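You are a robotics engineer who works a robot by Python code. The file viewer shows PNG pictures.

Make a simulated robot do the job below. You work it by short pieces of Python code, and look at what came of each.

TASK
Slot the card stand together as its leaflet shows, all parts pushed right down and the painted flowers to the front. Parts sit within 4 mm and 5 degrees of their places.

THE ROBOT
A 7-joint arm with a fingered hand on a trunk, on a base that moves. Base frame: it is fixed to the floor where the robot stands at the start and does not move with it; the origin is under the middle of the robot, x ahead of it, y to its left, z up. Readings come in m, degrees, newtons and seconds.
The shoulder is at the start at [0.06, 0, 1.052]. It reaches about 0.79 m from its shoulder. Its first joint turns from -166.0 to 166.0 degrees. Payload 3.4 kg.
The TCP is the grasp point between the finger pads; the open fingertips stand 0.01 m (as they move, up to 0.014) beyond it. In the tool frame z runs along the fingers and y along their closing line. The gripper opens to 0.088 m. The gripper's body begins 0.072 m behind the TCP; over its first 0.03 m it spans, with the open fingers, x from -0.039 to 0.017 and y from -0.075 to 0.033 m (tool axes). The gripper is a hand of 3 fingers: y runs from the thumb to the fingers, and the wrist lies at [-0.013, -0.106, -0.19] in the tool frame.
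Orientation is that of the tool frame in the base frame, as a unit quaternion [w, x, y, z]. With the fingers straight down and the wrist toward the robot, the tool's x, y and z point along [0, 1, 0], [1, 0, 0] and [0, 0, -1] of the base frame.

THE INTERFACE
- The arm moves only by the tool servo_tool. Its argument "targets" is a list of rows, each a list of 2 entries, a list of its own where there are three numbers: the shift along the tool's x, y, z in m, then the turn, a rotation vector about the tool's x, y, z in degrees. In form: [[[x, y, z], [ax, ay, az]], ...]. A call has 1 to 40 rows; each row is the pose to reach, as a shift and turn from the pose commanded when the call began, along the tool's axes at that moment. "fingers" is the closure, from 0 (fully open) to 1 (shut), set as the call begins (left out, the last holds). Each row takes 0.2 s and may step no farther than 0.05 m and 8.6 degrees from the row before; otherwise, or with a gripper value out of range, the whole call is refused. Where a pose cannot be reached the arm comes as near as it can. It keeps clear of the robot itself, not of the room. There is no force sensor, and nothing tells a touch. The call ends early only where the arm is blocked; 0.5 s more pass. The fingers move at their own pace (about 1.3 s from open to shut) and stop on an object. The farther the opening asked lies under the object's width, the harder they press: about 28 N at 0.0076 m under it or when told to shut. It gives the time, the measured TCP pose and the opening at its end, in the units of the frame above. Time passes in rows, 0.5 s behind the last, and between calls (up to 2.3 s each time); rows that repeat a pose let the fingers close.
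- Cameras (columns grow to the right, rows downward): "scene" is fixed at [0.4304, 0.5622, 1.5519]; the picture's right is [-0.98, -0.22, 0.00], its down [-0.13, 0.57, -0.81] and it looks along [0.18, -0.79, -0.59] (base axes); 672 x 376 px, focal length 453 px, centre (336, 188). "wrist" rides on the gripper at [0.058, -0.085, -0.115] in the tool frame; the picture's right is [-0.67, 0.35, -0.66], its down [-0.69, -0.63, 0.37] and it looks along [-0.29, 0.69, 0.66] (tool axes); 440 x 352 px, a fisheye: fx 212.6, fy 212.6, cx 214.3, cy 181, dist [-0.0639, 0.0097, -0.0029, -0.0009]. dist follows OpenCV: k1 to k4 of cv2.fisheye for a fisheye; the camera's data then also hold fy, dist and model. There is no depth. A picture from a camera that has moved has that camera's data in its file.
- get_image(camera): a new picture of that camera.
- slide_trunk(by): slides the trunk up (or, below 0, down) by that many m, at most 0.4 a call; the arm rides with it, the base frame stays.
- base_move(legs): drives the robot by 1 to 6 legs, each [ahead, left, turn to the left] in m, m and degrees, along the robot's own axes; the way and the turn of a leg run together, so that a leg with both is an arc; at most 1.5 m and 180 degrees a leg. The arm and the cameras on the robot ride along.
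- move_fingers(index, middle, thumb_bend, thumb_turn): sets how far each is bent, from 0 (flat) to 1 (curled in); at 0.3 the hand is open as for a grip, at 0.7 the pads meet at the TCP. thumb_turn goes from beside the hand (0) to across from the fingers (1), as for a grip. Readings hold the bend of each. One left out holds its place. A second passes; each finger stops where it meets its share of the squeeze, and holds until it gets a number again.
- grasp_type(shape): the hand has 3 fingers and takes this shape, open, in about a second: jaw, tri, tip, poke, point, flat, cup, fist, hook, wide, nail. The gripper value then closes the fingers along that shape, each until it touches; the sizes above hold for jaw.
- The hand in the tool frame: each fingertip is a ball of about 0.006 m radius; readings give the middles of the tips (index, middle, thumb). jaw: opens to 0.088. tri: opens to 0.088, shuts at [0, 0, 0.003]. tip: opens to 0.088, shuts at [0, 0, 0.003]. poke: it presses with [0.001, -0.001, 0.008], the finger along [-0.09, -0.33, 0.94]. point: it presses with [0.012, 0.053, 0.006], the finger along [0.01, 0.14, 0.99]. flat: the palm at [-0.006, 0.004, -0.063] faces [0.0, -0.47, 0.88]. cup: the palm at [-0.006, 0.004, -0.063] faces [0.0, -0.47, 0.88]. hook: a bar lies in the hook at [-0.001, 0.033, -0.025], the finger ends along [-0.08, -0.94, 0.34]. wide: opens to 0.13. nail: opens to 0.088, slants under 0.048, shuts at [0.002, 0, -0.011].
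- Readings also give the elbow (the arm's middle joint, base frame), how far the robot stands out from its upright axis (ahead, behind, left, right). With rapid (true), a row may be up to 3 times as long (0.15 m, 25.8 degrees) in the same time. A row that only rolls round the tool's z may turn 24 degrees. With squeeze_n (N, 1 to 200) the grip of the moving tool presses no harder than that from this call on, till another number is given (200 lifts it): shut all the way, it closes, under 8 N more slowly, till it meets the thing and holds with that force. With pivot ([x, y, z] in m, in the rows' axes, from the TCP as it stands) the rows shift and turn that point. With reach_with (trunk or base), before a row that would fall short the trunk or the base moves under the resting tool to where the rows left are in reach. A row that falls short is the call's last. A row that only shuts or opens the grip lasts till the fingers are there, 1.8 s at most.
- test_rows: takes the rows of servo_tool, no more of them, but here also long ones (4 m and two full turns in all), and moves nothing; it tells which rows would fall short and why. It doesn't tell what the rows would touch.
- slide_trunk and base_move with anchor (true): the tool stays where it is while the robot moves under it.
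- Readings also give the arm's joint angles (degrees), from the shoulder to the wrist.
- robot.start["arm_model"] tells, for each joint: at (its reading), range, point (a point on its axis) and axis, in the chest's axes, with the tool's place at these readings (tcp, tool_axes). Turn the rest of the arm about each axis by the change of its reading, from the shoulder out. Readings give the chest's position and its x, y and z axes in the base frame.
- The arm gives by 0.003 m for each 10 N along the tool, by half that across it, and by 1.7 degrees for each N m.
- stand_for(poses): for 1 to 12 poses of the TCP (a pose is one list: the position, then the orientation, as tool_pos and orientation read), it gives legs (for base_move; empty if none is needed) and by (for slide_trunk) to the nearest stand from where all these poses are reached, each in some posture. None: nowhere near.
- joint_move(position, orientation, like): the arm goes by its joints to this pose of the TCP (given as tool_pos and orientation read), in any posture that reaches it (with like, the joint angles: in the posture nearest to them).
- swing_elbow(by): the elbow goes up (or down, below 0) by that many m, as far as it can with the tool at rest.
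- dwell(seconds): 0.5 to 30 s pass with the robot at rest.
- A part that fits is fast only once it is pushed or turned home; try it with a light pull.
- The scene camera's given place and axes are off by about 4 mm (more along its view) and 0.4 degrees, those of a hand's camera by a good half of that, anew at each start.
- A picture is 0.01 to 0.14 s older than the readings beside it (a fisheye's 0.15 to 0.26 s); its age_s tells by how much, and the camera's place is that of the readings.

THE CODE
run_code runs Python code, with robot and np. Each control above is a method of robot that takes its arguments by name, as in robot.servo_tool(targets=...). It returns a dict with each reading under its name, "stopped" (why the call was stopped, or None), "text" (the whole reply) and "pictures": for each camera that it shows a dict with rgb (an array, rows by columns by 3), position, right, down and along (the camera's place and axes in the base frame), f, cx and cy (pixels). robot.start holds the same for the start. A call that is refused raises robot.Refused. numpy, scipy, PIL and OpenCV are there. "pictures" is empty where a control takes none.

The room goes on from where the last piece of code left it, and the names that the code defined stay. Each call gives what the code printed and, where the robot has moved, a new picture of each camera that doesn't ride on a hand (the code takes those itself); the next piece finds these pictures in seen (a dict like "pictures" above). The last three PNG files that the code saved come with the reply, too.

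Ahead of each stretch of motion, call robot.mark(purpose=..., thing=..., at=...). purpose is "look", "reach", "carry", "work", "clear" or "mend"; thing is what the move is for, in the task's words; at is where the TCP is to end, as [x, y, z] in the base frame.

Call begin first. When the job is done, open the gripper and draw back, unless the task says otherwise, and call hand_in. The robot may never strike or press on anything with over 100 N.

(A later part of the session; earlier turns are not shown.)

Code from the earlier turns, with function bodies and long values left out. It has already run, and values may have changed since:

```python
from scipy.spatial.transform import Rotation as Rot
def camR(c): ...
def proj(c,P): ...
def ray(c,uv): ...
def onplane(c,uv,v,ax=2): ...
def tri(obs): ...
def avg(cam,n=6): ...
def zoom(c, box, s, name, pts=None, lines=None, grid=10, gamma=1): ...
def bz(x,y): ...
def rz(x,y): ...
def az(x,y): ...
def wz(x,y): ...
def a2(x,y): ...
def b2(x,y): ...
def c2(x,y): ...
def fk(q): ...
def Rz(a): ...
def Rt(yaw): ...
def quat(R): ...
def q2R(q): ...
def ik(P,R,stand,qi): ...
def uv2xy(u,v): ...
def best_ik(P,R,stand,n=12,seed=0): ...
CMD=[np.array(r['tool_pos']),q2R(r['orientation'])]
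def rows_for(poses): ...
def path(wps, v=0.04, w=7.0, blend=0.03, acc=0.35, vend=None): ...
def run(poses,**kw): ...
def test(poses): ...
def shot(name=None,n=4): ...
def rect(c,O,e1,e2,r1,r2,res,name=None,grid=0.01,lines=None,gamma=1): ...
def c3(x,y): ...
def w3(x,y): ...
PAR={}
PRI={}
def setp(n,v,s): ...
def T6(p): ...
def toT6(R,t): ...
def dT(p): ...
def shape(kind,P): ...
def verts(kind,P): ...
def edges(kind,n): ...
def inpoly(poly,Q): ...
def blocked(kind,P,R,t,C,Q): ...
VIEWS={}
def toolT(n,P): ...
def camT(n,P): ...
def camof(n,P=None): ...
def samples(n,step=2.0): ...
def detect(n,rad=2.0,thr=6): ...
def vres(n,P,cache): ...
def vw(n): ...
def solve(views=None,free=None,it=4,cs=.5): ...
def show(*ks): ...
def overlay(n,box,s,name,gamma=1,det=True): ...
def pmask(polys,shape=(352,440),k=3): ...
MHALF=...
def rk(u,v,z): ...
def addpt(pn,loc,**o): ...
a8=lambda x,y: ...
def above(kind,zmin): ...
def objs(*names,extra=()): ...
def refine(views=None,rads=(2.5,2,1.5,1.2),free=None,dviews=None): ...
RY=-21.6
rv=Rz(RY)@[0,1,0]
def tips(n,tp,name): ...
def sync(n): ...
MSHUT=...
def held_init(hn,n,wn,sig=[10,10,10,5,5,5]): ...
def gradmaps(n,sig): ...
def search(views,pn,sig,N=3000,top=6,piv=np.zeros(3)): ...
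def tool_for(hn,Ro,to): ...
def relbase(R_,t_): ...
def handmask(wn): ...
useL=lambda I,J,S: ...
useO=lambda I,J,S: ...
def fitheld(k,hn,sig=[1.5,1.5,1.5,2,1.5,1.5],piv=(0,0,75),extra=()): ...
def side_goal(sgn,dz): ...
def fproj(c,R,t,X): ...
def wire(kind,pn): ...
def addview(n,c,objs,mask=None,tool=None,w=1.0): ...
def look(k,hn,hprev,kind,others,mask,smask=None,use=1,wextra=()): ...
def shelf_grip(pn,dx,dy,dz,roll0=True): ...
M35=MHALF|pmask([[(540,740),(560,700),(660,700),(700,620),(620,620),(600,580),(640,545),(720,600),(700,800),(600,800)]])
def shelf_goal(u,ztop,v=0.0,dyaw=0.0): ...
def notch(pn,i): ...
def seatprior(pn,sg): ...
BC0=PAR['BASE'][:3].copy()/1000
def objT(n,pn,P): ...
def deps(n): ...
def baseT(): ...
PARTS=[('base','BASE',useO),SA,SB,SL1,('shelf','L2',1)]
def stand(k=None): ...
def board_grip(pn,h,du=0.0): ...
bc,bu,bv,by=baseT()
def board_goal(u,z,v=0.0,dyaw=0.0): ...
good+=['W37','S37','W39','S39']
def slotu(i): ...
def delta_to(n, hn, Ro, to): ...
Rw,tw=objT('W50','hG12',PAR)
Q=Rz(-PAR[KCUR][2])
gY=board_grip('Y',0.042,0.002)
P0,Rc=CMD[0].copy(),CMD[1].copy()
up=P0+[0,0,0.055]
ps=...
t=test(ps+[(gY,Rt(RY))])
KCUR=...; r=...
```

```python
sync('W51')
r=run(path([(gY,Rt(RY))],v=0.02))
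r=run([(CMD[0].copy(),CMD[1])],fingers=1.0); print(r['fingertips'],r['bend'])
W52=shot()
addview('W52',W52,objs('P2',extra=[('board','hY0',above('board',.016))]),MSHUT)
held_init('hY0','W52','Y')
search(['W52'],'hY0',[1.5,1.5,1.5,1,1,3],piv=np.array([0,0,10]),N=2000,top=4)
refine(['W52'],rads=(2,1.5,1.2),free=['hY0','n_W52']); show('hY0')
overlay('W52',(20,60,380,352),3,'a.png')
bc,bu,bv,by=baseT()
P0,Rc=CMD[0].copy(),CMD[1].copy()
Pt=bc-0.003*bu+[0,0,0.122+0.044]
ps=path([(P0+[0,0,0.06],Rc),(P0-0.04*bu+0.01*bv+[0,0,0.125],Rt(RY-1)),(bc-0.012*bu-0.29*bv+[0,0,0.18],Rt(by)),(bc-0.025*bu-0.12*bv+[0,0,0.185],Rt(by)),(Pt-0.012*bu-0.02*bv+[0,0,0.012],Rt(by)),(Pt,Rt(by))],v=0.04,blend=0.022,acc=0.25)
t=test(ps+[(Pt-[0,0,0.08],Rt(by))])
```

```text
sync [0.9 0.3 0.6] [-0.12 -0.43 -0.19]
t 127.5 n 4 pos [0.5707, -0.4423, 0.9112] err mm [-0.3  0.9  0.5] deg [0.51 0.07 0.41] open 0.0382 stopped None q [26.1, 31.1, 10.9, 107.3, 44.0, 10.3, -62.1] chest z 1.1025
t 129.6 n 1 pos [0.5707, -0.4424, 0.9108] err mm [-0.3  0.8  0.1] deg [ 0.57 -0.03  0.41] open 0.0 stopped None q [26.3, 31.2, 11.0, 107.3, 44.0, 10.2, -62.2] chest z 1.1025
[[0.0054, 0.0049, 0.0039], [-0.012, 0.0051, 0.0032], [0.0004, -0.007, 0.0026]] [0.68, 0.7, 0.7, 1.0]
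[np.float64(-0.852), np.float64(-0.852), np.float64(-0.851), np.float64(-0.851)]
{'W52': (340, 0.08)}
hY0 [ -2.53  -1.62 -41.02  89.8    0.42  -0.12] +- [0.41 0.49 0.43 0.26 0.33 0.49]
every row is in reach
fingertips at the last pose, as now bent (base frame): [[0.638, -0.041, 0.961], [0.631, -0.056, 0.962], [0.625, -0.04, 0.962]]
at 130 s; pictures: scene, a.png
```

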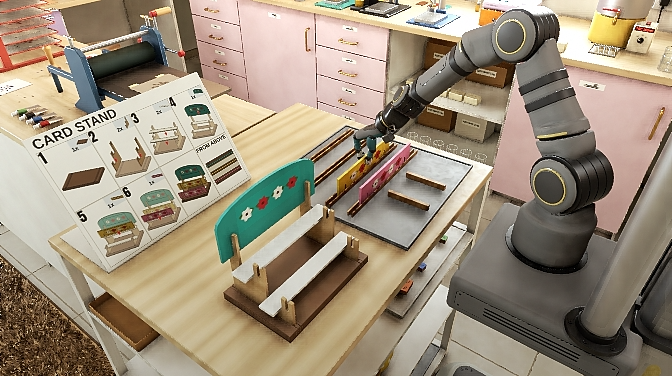

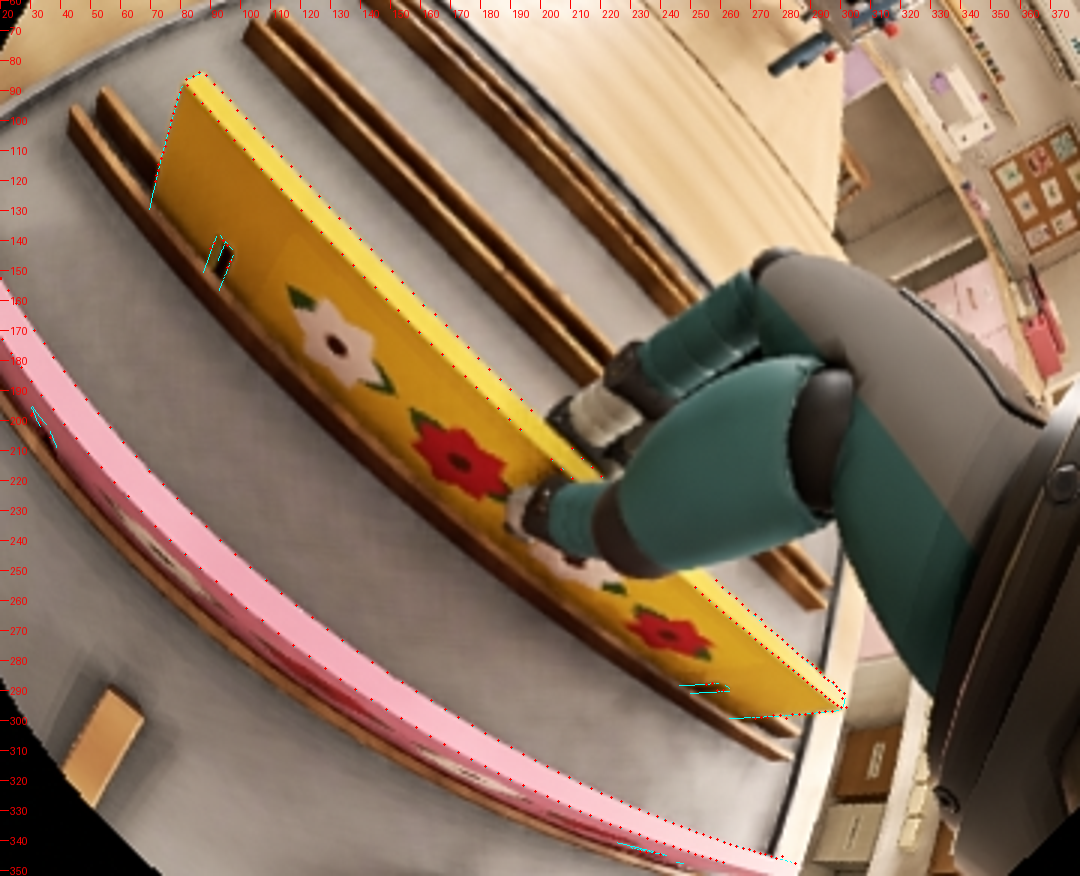

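```python
robot.mark(purpose='carry',thing='yellow board',at=[float(x) for x in bc+0.002*bu+[0,0,0.094]])
r=run(ps); print(r['fingertips'])
W53,S53=look('53','hY1','hY0','board',stand(),MSHUT)
refine(['W53'],rads=(3,2),free=['n_W53'])
PRI['board'][1][1]=3; PAR['board'][1]=57
for k in('Y','P','P2','hY0','hY1'): PAR[k][2]-=2
for k in('Y','P','P2'): PRI[k][0][2]-=2; PRI[k][1][2]=5
fitheld('53','hY1',sig=[2,2,2,3,2,3],piv=(0,0,43))
good+=['W51','S51','W53','S53']; refine(good,rads=(1.5,1.2))
show('board','green','hY1','k2'); print(relbase(*objT('W53','hY1',PAR)),relbase(*objT(None,'G2@k2',PAR)))
overlay('W53',(0,20,380,352),3,'a.png'); overlay('S53',(200,150,400,350),5,'b.png')
```

```text
t 134.0 n 17 pos [0.6324, -0.0441, 1.046] err mm [-1.  -0.4  1.3] deg [0.29 0.19 0.24] open 0.0 stopped None q [-5.1, 20.1, 47.3, 102.0, -56.7, 50.9, 80.0] chest z 1.1017
[[0.005, 0.0032, 0.0046], [-0.0103, 0.0076, 0.0026], [-0.0027, -0.0069, 0.0033]]
{'W53': (955, 0.25)}
[np.float64(-0.735), np.float64(-0.735), np.float64(-0.734), np.float64(-0.734)]
{'W53': (1159, 0.17), 'S53': (840, 0.12)}
hY1 [ -5.82  -5.32 -42.46 100.89   0.2    5.14] +- [0.09 0.14 0.2  0.06 0.11 0.12]
n_W53 [ 1.57 -0.39 -0.26 -0.1   0.04 -0.13] +- [0.15 0.14 0.08 0.06 0.06 0.05]
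rel [ -9.01  -6.59 123.61 100.96   0.21   5.45] give [-0.5 -1.1  0. ]
{'S0': (977, 0.1), 'W0': (603, 0.19), 'W1': (775, 0.24), 'W2': (1233, 0.09), 'W3': (638, 0.14), 'W4': (636, 0.17), 'W5': (517, 0.11), 'S5': (533, 0.07), 'W6': (397, 0.12), 'S6': (437, 0.07), 'W11': (550, 0.12), 'W12': (668, 0.14), 'W13': (800, 0.16), 'S13': (815, 0.1), 'W20': (774, 0.11), 'S20': (905, 0.1), 'W22': (873, 0.13), 'S22': (522, 0.09), 'W23': (891, 0.14), 'S23': (526, 0.1), 'W37': (161, 0.17), 'S37': (772, 0.09), 'W39': (1006, 0.11), 'S39': (935, 0.09), 'W51': (332, 0.06), 'S51': (883, 0.1), 'W53': (1157, 0.16), 'S53': (837, 0.11)}
board [259.12  56.21  99.93   6.72  25.2    6.08] +- [0.34 0.44 0.18 0.22 0.44 0.04]
green [ 73.43 113.99   0.97] +- [0.79 0.35 0.03]
hY1 [ -5.87  -5.25 -42.09 100.88   0.25   5.67] +- [0.45 0.43 0.81 0.11 0.13 0.31]
k2 [0.2  0.28 0.01] +- [0.07 0.1  0.04]
[ -9.31  -6.71 124.28 101.     0.21   5.89] [62.16 -0.16 97.33 89.85  0.15 -0.15]
at 134 s; pictures: scene, a.png, b.png
```

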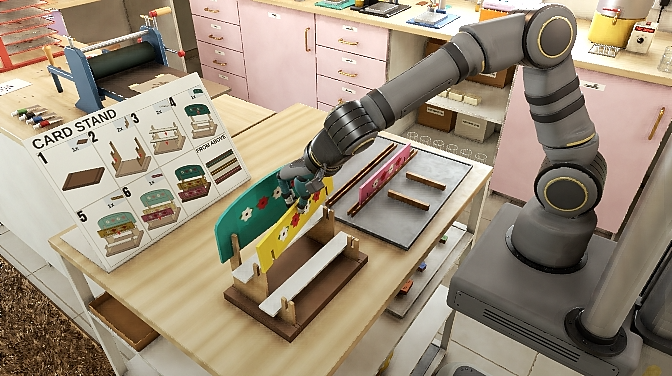

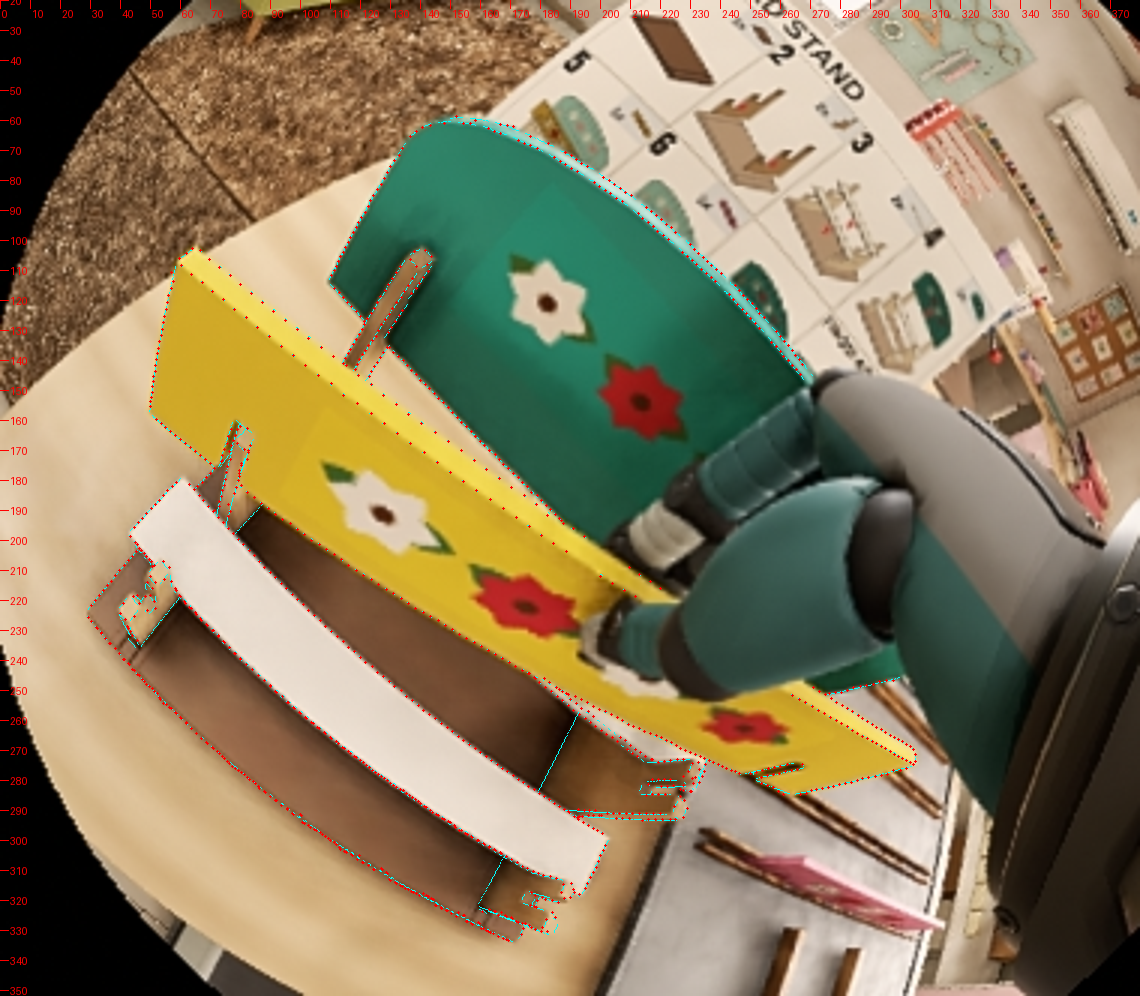

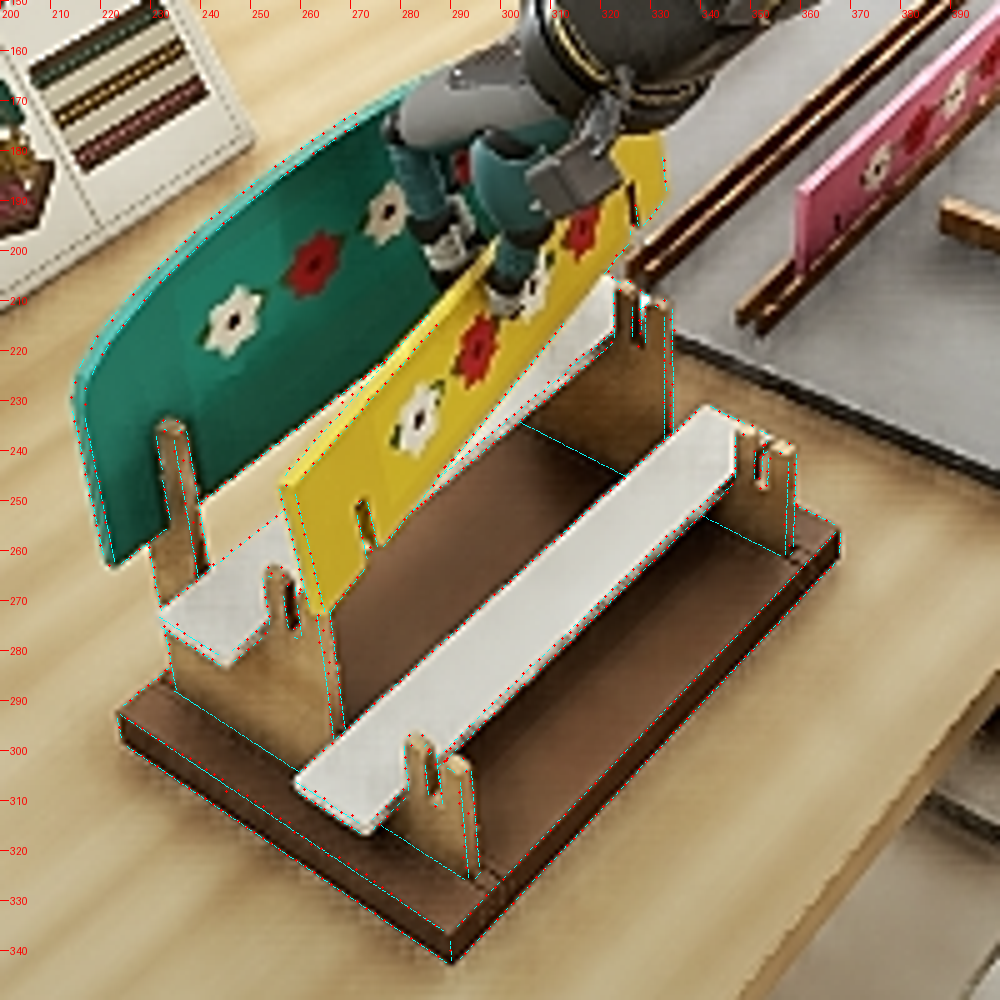

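```python
su,sv_,sy=slotu(1)
sync('W53')
r=run(path([tool_for('hY1',*board_goal(su,0.112,sv_,sy+0.5)),tool_for('hY1',*board_goal(su,0.106,sv_,sy))],v=0.009,w=3.5,blend=0.003)); print(r['fingertips'])
W54,S54=look('54','hY2','hY1','board',stand(),MSHUT)
refine(['W54'],rads=(3,2),free=['n_W54'])
fitheld('54','hY2',sig=[1.5,1.5,1.5,3,1,2],piv=(0,0,43))
overlay('W54',(20,40,330,352),3,'a.png'); overlay('S54',(200,150,370,320),6,'b.png')
```

```text
slots [array([  0.04, 100.05,  90.77]), array([  -0.45, -100.37,   90.88])]
sync [-0.8 -1.1  0.2] [0.09 0.21 0.11]
t 135.9 n 7 pos [0.6389, -0.041, 1.0281] err mm [-1.   1.4  0.9] deg [ 0.21 -0.08  0.32] open 0.0 stopped None q [-14.6, 23.7, 41.7, 102.1, -67.6, 57.1, 101.0] chest z 1.1017
[[0.0038, 0.0048, 0.0032], [-0.01, 0.0029, 0.0007], [0.0043, -0.0062, 0.0032]]
{'W54': (896, 0.39)}
[np.float64(-0.26), np.float64(-0.259), np.float64(-0.251), np.float64(-0.25)]
{'W54': (812, 0.29), 'S54': (767, 0.17)}
hY2 [ -5.65  -7.55 -39.57 106.77   1.21   5.39] +- [0.27 0.26 0.58 0.13 0.24 0.37]
n_W54 [ 2.84  0.71 -0.98 -0.19 -0.29  0.26] +- [0.23 0.13 0.08 0.07 0.11 0.05]
rel [ -1.34  -1.25 107.92  96.17   1.39  -0.54] give [-0.4  1.4 -0.5]
at 136 s; pictures: scene, a.png, b.png
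```

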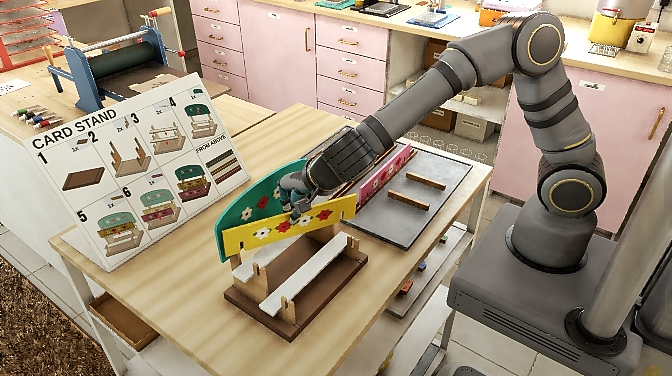

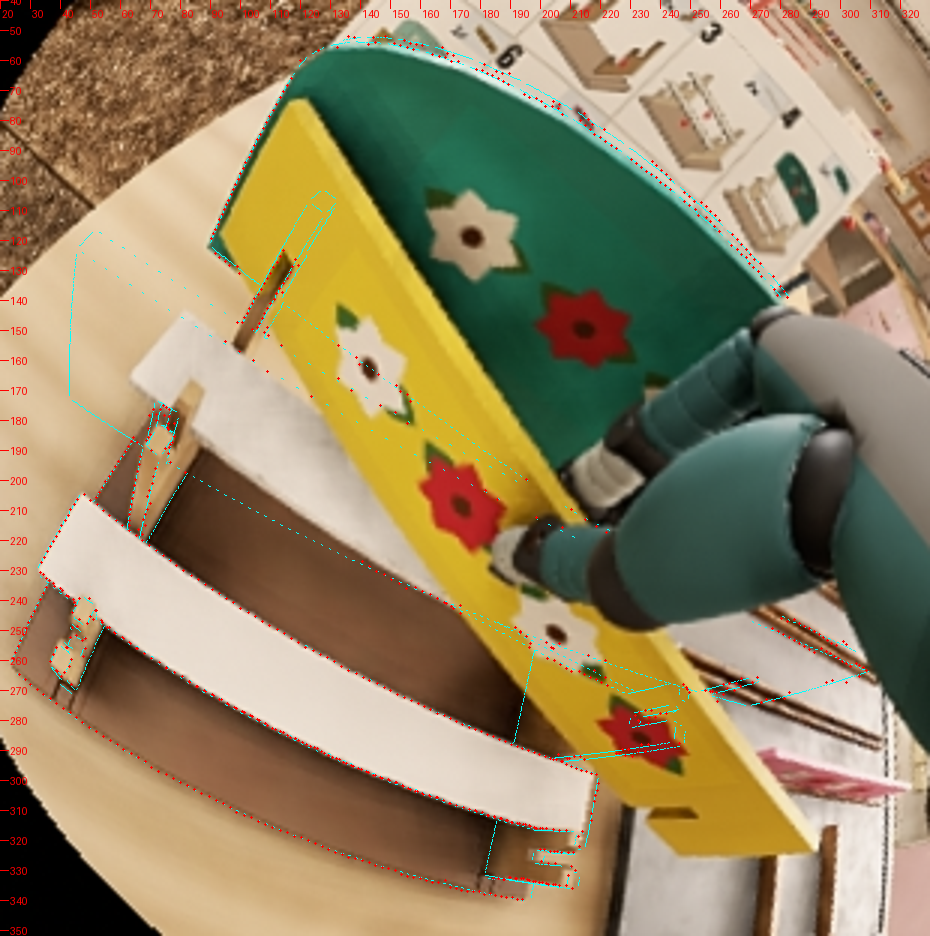

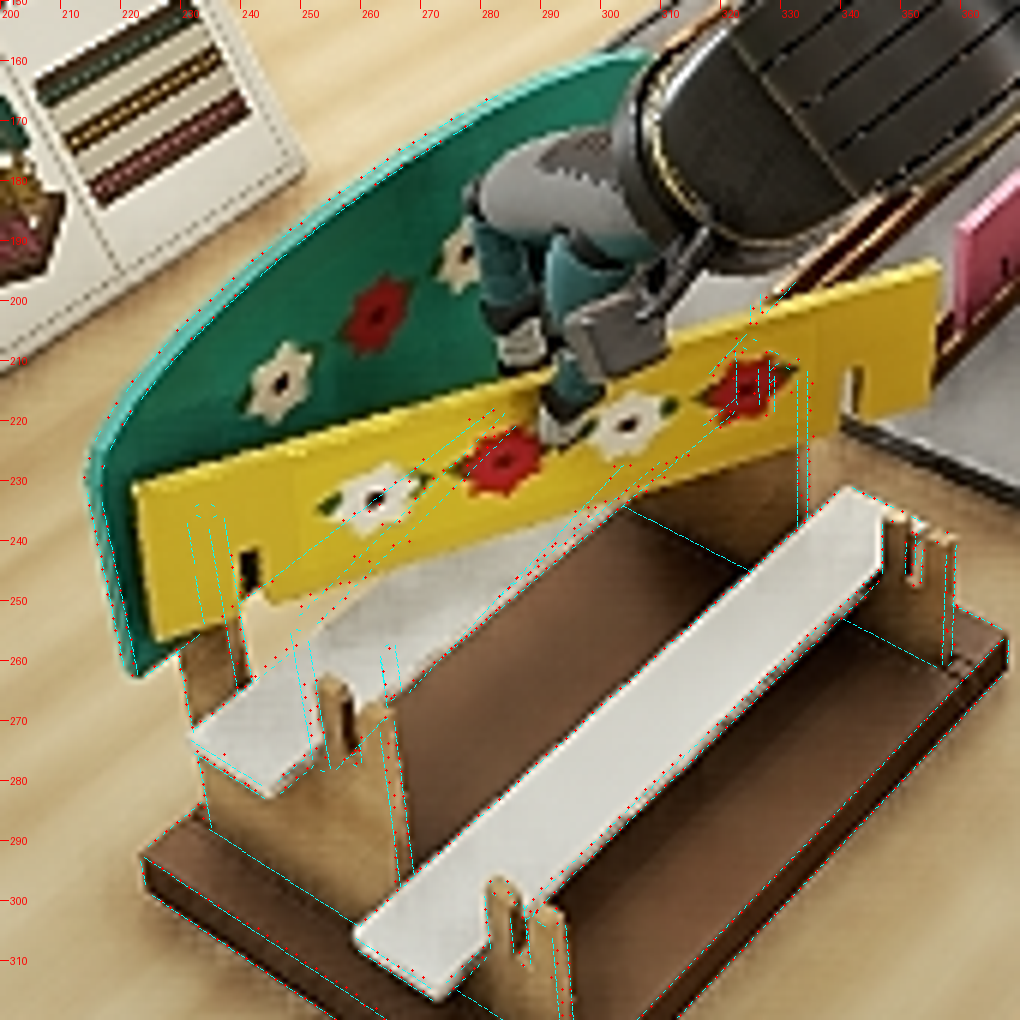

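```python
PAR['hY2']=np.array([-4,2,-42,76,0,4.]); PRI['hY2'][0][:]=PAR['hY2']; PAR['n_W54']=np.zeros(6)
search(['W54','S54'],'hY2',[3,3,2,4,2,3],piv=np.array([0,0,43]),N=5000,top=5)
setp('k3',PAR['k2'],[3,3,1])
for n in('W54','S54'): VIEWS[n]['objs']=stand('k3')+[('board','hY2',1)]
refine(['W54','S54'],rads=(3,2,1.5,1.2),free=['hY2','n_W54','k3']); KCUR='k3'
show('hY2','n_W54','k3'); R_,t_=objT('W54','hY2',PAR); print(relbase(R_,t_))
for x in(.13,.1,-.1,-.13): print(x,relbase(np.eye(3),R_@[x,-.003,0]+t_)[:3],relbase(np.eye(3),R_@[x,-.003,.056]+t_)[:3])
overlay('W54',(20,40,330,352),3,'a.png'); overlay('S54',(200,150,370,320),6,'b.png')
print(r['text'])
```

```text
[np.float64(-0.797), np.float64(-0.797), np.float64(-0.796), np.float64(-0.796), np.float64(-0.796)]
{'W54': (1087, 0.21), 'S54': (859, 0.15)}
hY2 [ -5.81   0.38 -41.85  74.92   0.59   3.  ] +- [0.13 0.23 0.16 0.11 0.14 0.13]
n_W54 [ 3.24 -0.05 -0.51 -0.08 -0.11  0.11] +- [0.19 0.16 0.11 0.07 0.09 0.07]
k3 [ 0.29 -0.18 -0.17] +- [0.08 0.11 0.06]
[  0.39   6.48 106.33  64.56  -2.32  -1.93]
0.13 [ 58.9  122.48 111.68] [ 56.22 121.25 167.61]
0.1 [ 46.02  95.41 110.47] [ 43.34  94.18 166.39]
-0.1 [-39.84 -85.04 102.38] [-42.51 -86.27 158.31]
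-0.13 [ -52.71 -112.11  101.17] [ -55.39 -113.34  157.09]
time_s: 135.9
tool_pos: [0.6389, -0.041, 1.0281]
orientation: [0.036, 0.884, 0.464, 0.034]
opening: 0.0
shape: jaw
bend: [0.67, 0.72, 0.71, 0.99]
fingertips: [[0.0038, 0.0048, 0.0032], [-0.01, 0.0029, 0.0007], [0.0043, -0.0062, 0.0032]]
joint angles: [-14.6, 23.7, 41.7, 102.1, -67.6, 57.1, 101.0]
elbow: [0.297, -0.1595, 1.3294]
joints allow a turn about the tool's z of: [90.0, -180.0]
trunk travel left (down, up): [-0.575, 0.015]
robot x, y, heading: [0.1096, -0.1376, -23.4]
stands out: [0.479, 0.271, 0.395, 0.276]
chest position: [0.1123, -0.1351, 1.1017]
chest axes: [[0.9156, -0.4021, 0.0004], [0.4021, 0.9156, -0.001], [0.0001, 0.0011, 1.0]]
at 136 s; pictures: a.png, b.png
```

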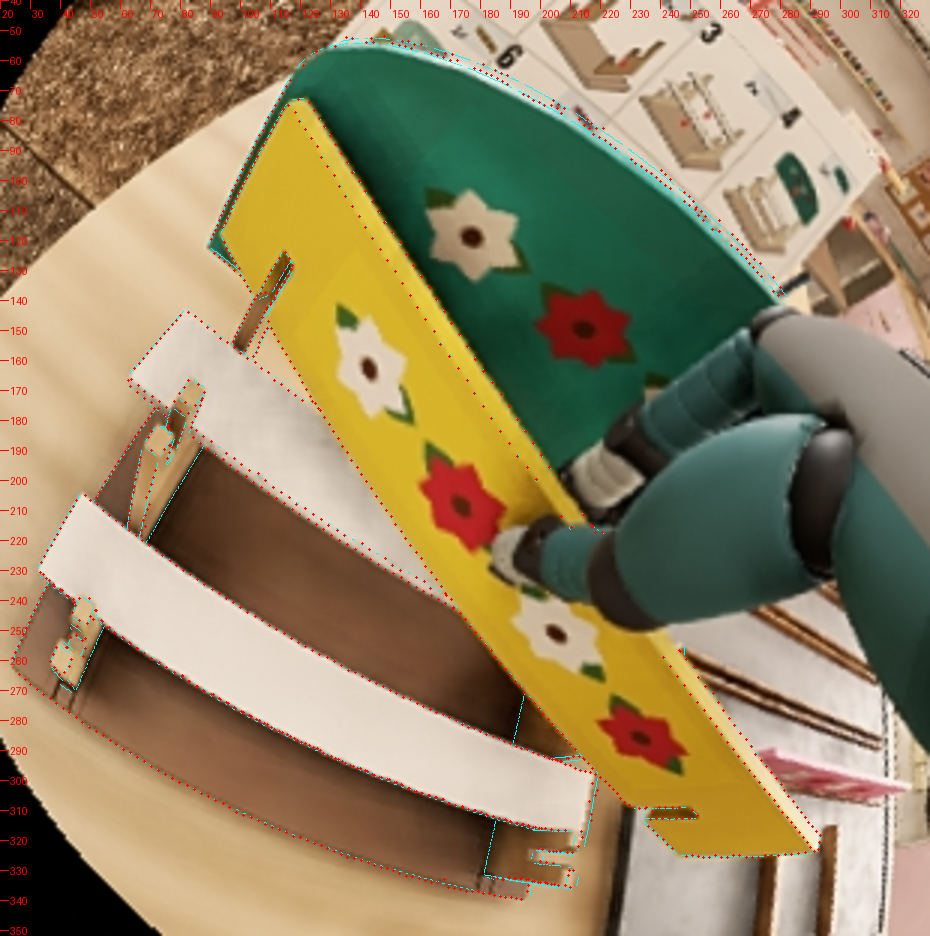

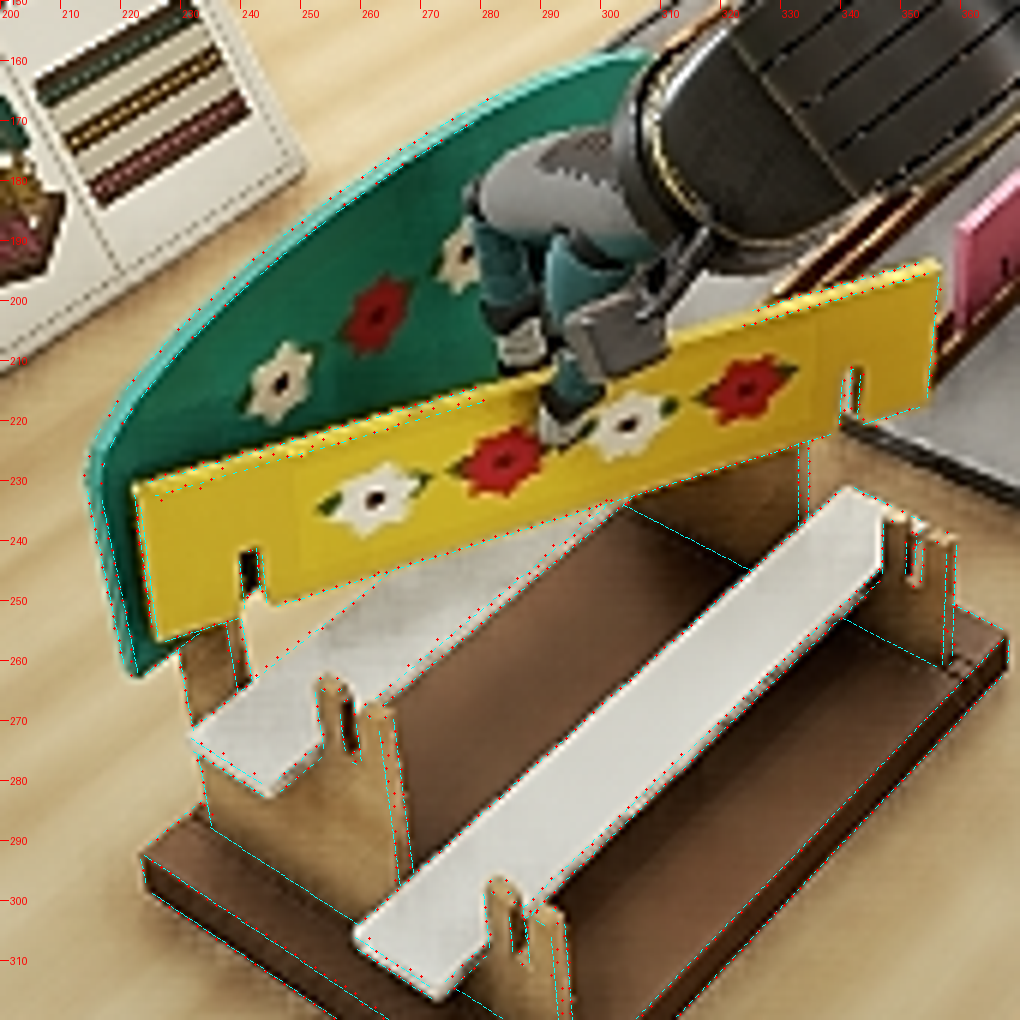

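```python
sync('W54')
bc,bu,bv,by=baseT(); su,sv_,sy=slotu(1)
setp('hx',[-5.5,-1,-42,82,0.5,3.5],[1]*6)
P1,R1=tool_for('hx',*board_goal(su-0.010,0.118,sv_,sy))
robot.mark(purpose='mend',thing='yellow board',at=[float(x) for x in P1])
r=run(path([(CMD[0]-0.008*bu+[0,0,0.009],Rz(3)@CMD[1]),(P1,R1)],v=0.009,w=3.5,blend=0.003),squeeze_n=12); print(r['fingertips'],r['bend'],r['opening'])
W55,S55=look('55','hY3','hx','board',stand(),MSHUT)
search(['W55','S55'],'hY3',[3,3,2,10,2,3],piv=np.array([0,0,43]),N=8000,top=5)
refine(['W55','S55'],rads=(3,2),free=['n_W55','hY3'])
fitheld('55','hY3',sig=[1.5,1.5,1.5,2,1,2],piv=(0,0,43))
overlay('W55',(20,40,330,352),3,'a.png'); overlay('S55',(200,150,370,320),6,'b.png')
```

```text
sync [ 0.   0.6 -0.1] [ 0.18 -0.12  0.41]
slots [array([  0.04, 100.05,  90.77]), array([  -0.45, -100.37,   90.88])]
t 138.1 n 8 pos [0.6294, -0.0404, 1.0397] err mm [-0.6  0.7  0.8] deg [-0.03  0.18 -0.56] open 0.0 stopped None q [-5.3, 16.6, 45.8, 107.9, -60.4, 42.5, 79.9] chest z 1.1017
[[0.0068, 0.0045, 0.004], [-0.0091, 0.0069, 0.0036], [0.0005, -0.0084, 0.0027]] [0.68, 0.69, 0.7, 1.0] 0.0
[np.float64(-0.776), np.float64(-0.776), np.float64(-0.776), np.float64(-0.776), np.float64(-0.776)]
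{'W55': (1191, 0.19), 'S55': (831, 0.2)}
[np.float64(-0.847), np.float64(-0.847), np.float64(-0.847), np.float64(-0.847)]
{'W55': (1185, 0.19), 'S55': (826, 0.18)}
hY3 [ -4.13  -6.27 -42.57  92.     2.84   3.89] +- [0.1  0.15 0.2  0.08 0.12 0.12]
n_W55 [ 0.55 -0.07 -0.46  0.03  0.19 -0.35] +- [0.15 0.16 0.08 0.07 0.07 0.06]
rel [ -8.36  -4.94 117.72  98.9    3.1    0.62] give [0.2 0.3 0.2]
at 138 s; pictures: scene, a.png, b.png
```

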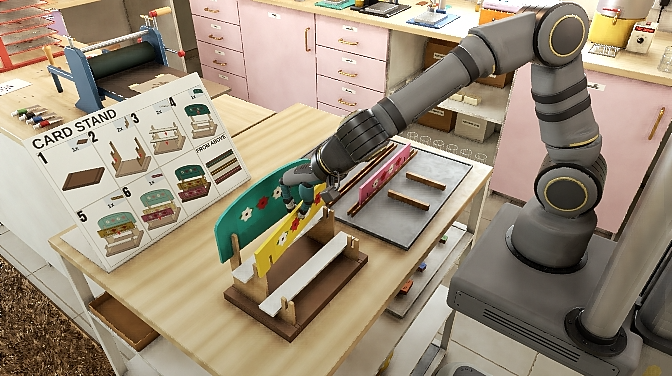

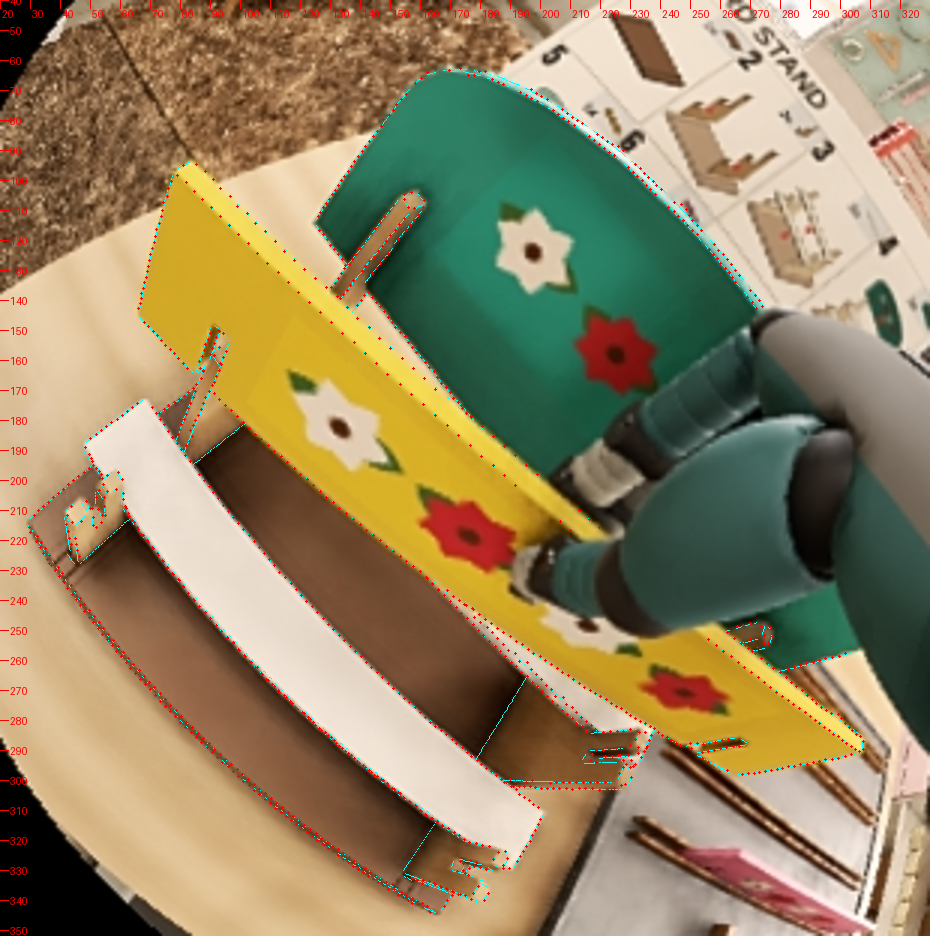

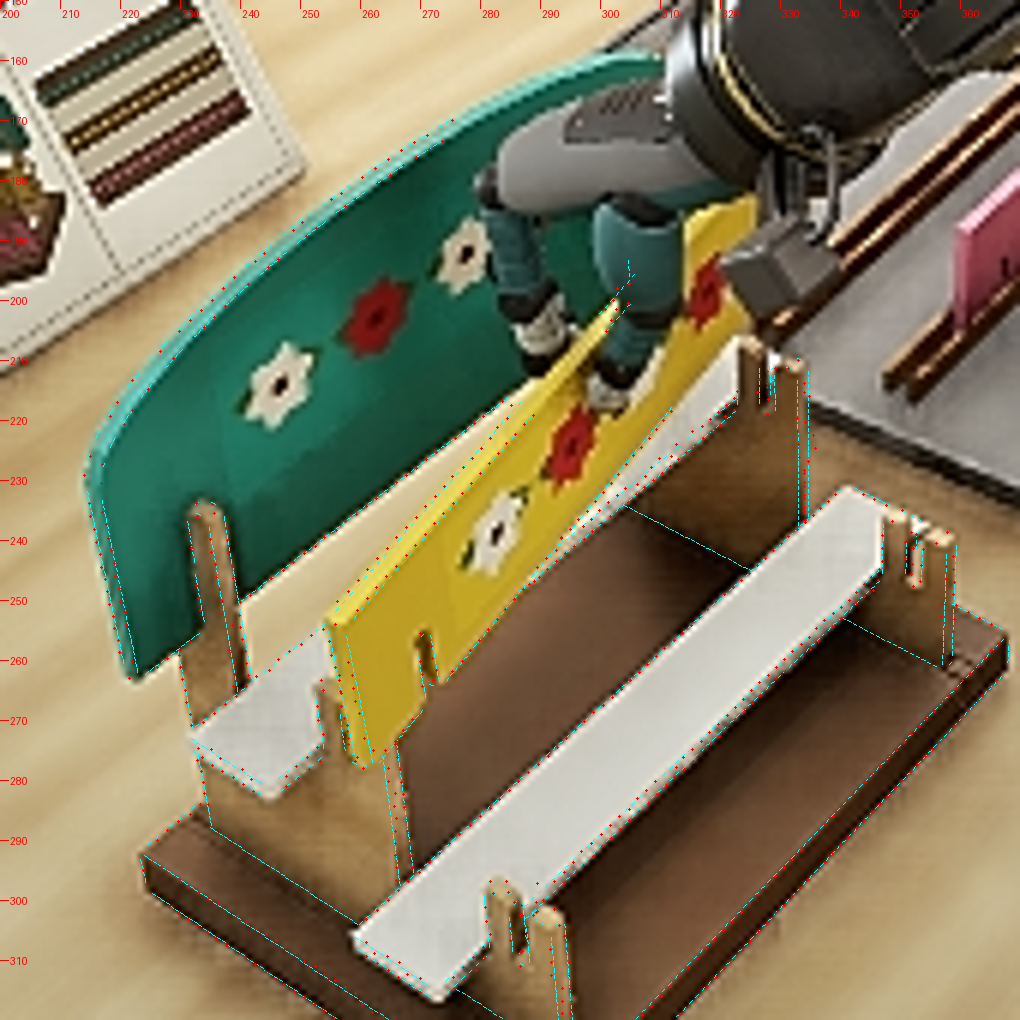

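```python
look('56','hY4','hY3','board',stand(),MSHUT)
fitheld('56','hY4',sig=[1.5,1.5,1.5,2,1.5,1.5],piv=(0,0,43),extra=('k3',))
show('k3')
overlay('W56',(0,0,440,352),3,'a.png')
print(VIEWS['S56']['c'].keys())
overlay('S56',(200,60,420,240),6,'b.png')
```

```text
[np.float64(-0.844), np.float64(-0.844), np.float64(-0.844), np.float64(-0.844)]
{'W56': (1182, 0.19), 'S56': (821, 0.12)}
hY4 [ -4.13  -6.31 -42.52  92.01   2.81   3.86] +- [0.1  0.15 0.2  0.08 0.12 0.13]
n_W56 [ 0.62  0.37 -0.47  0.04  0.23 -0.23] +- [0.17 0.19 0.08 0.07 0.08 0.08]
rel [ -8.31  -4.94 117.77  98.9    3.08   0.64] give [0.2 0.8 0.2]
k3 [ 0.27  0.27 -0.03] +- [0.08 0.11 0.06]
dict_keys(['position', 'right', 'down', 'along', 'f', 'cx', 'cy', 'age_s', 'rgb'])
at 138 s; pictures: a.png, b.png
```

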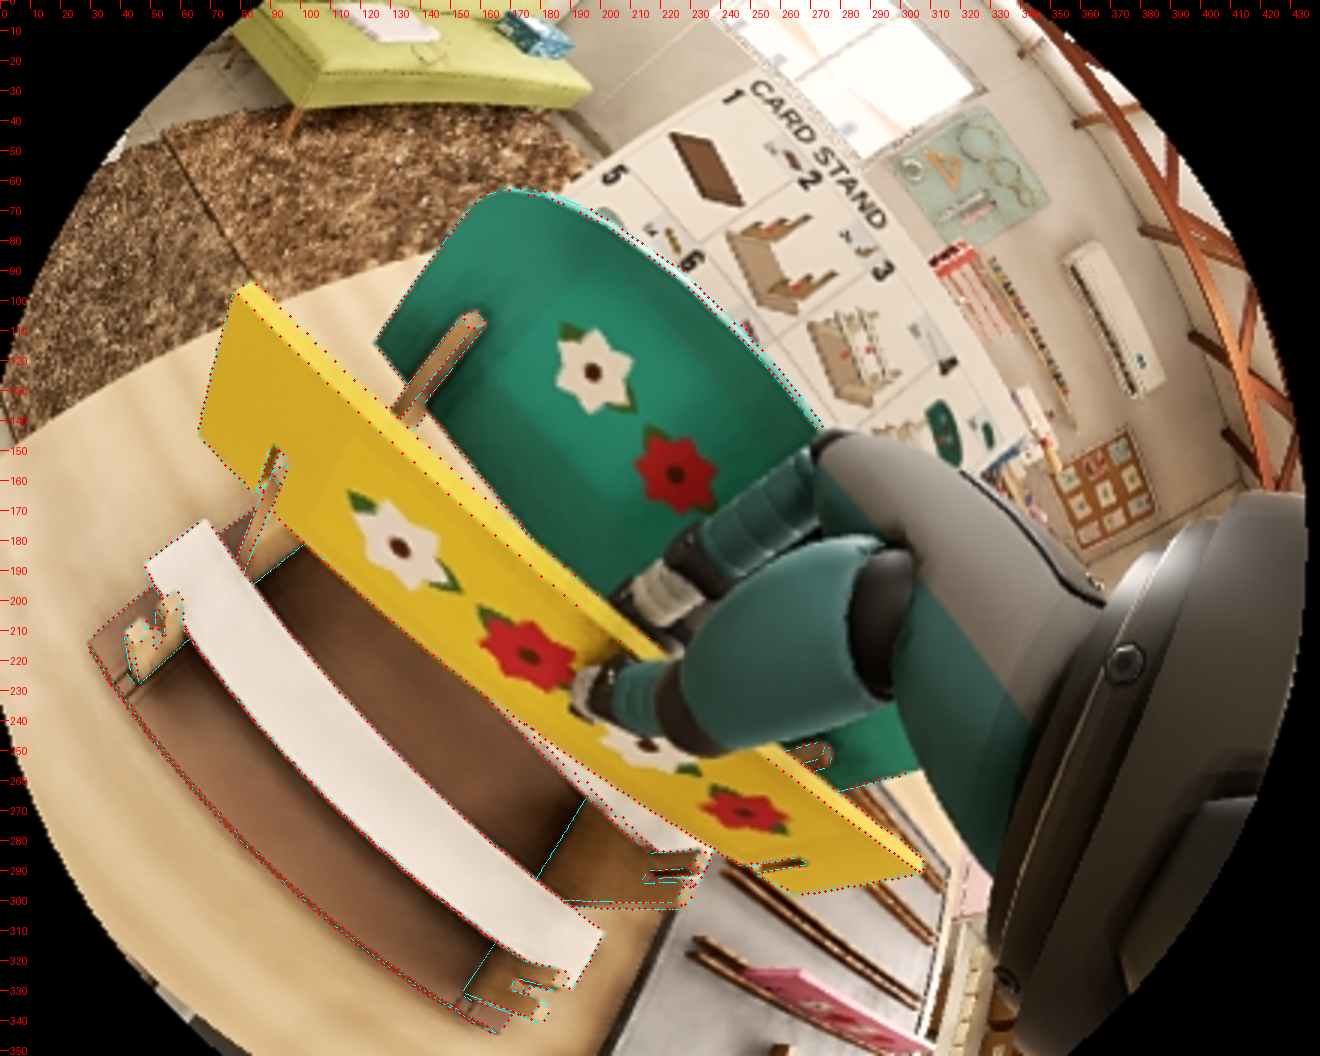

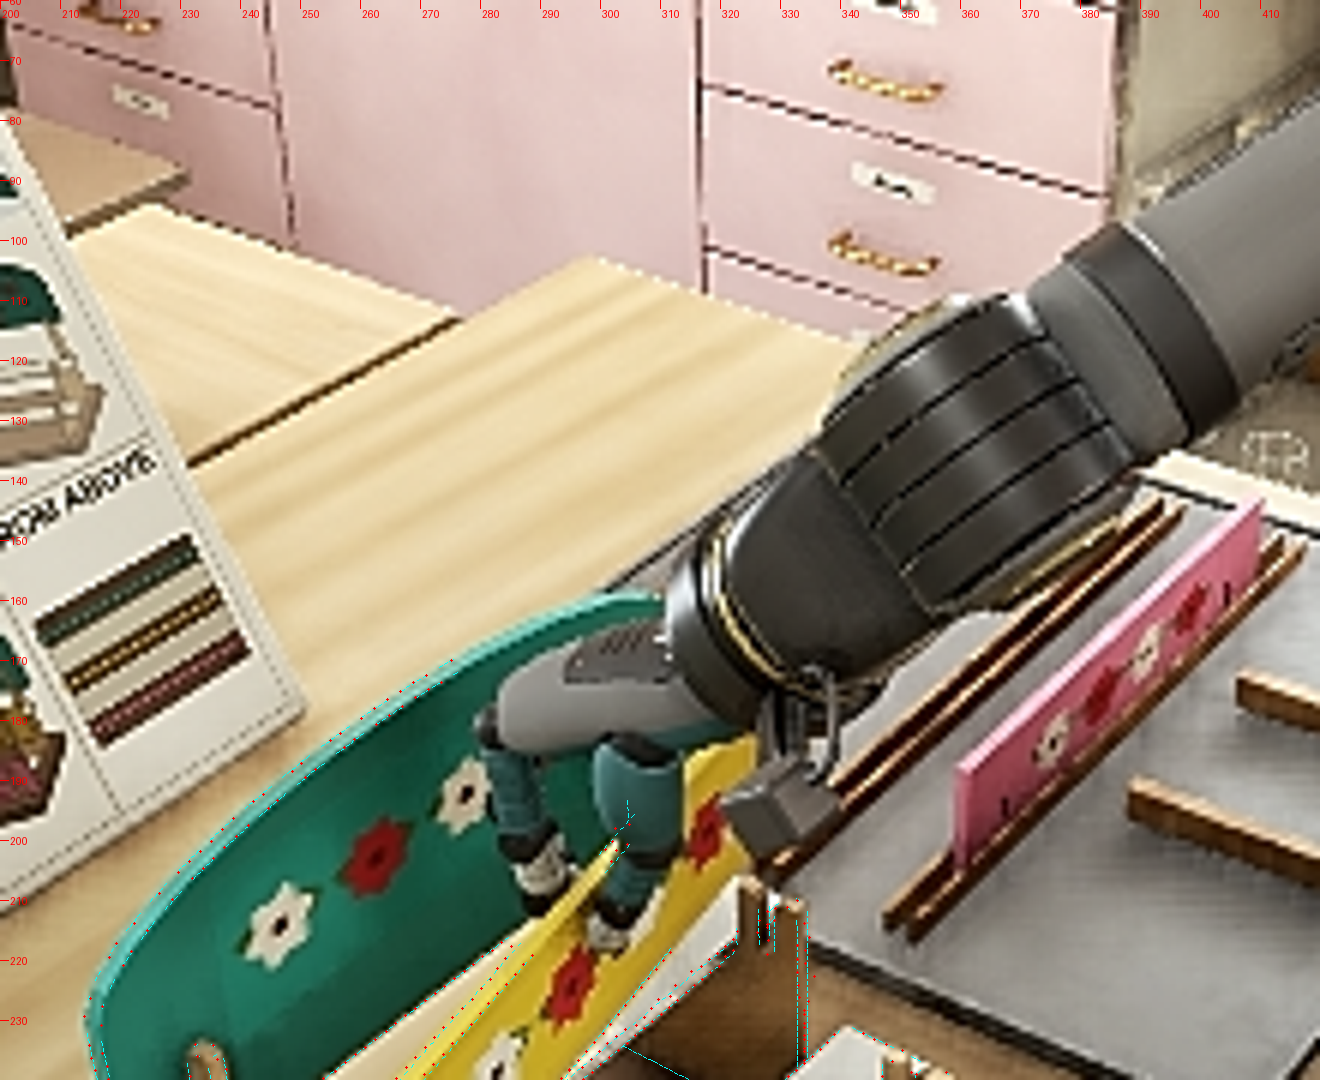

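```python
sync('W56')
su,sv_,sy=slotu(1); print(su,sv_,sy)
Ro,to=board_goal(su,0.1065,sv_,sy)
P,R=tool_for('hY4',Ro,to)
print(P,P-CMD[0],np.degrees(Rot.from_matrix(R@CMD[1].T).as_rotvec()))
ps=path([(P,R)],v=0.008,w=2.5)
robot.mark(purpose='carry',thing='yellow board',at=list(map(float,P)))
r=run(ps)
look('57','hY5','hY4','board',stand(),MSHUT)
fitheld('57','hY5',sig=[1.5,1.5,1.5,4,1.5,1.5],piv=(0,0,43))
overlay('W57',(0,60,330,352),4,'a.png')
```

```text
sync [0.2 0.8 0.2] [-0.07  0.34 -0.69]
slots [array([  0.04, 100.05,  90.77]), array([  -0.45, -100.37,   90.88])]
-0.00020500000000000002 -0.0001600000000000037 -0.1403746598070517
[ 0.639  -0.0418  1.0281] [ 0.0088 -0.0015 -0.011 ] [ 2.6906 -1.6314 -9.0255]
t 139.7 n 6 pos [0.6377, -0.043, 1.0288] err mm [-1.3 -1.2  0.7] deg [ 0.02 -0.23  0.33] open 0.0 stopped None q [-9.5, 19.7, 42.6, 106.4, -64.6, 46.1, 92.4] chest z 1.1017
[np.float64(-0.786), np.float64(-0.786), np.float64(-0.785), np.float64(-0.785)]
{'W57': (1167, 0.18), 'S57': (828, 0.12)}
hY5 [ -4.97  -2.47 -42.6   79.59   1.58   3.12] +- [0.11 0.17 0.17 0.09 0.12 0.12]
n_W57 [-0.14  1.04  0.67 -0.31  0.04  0.62] +- [0.15 0.13 0.07 0.06 0.08 0.05]
rel [ -1.8    2.58 107.71  78.53  -1.86  -0.33] give [-1.4 -0.4  1.2]
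at 140 s; pictures: scene, a.png
```

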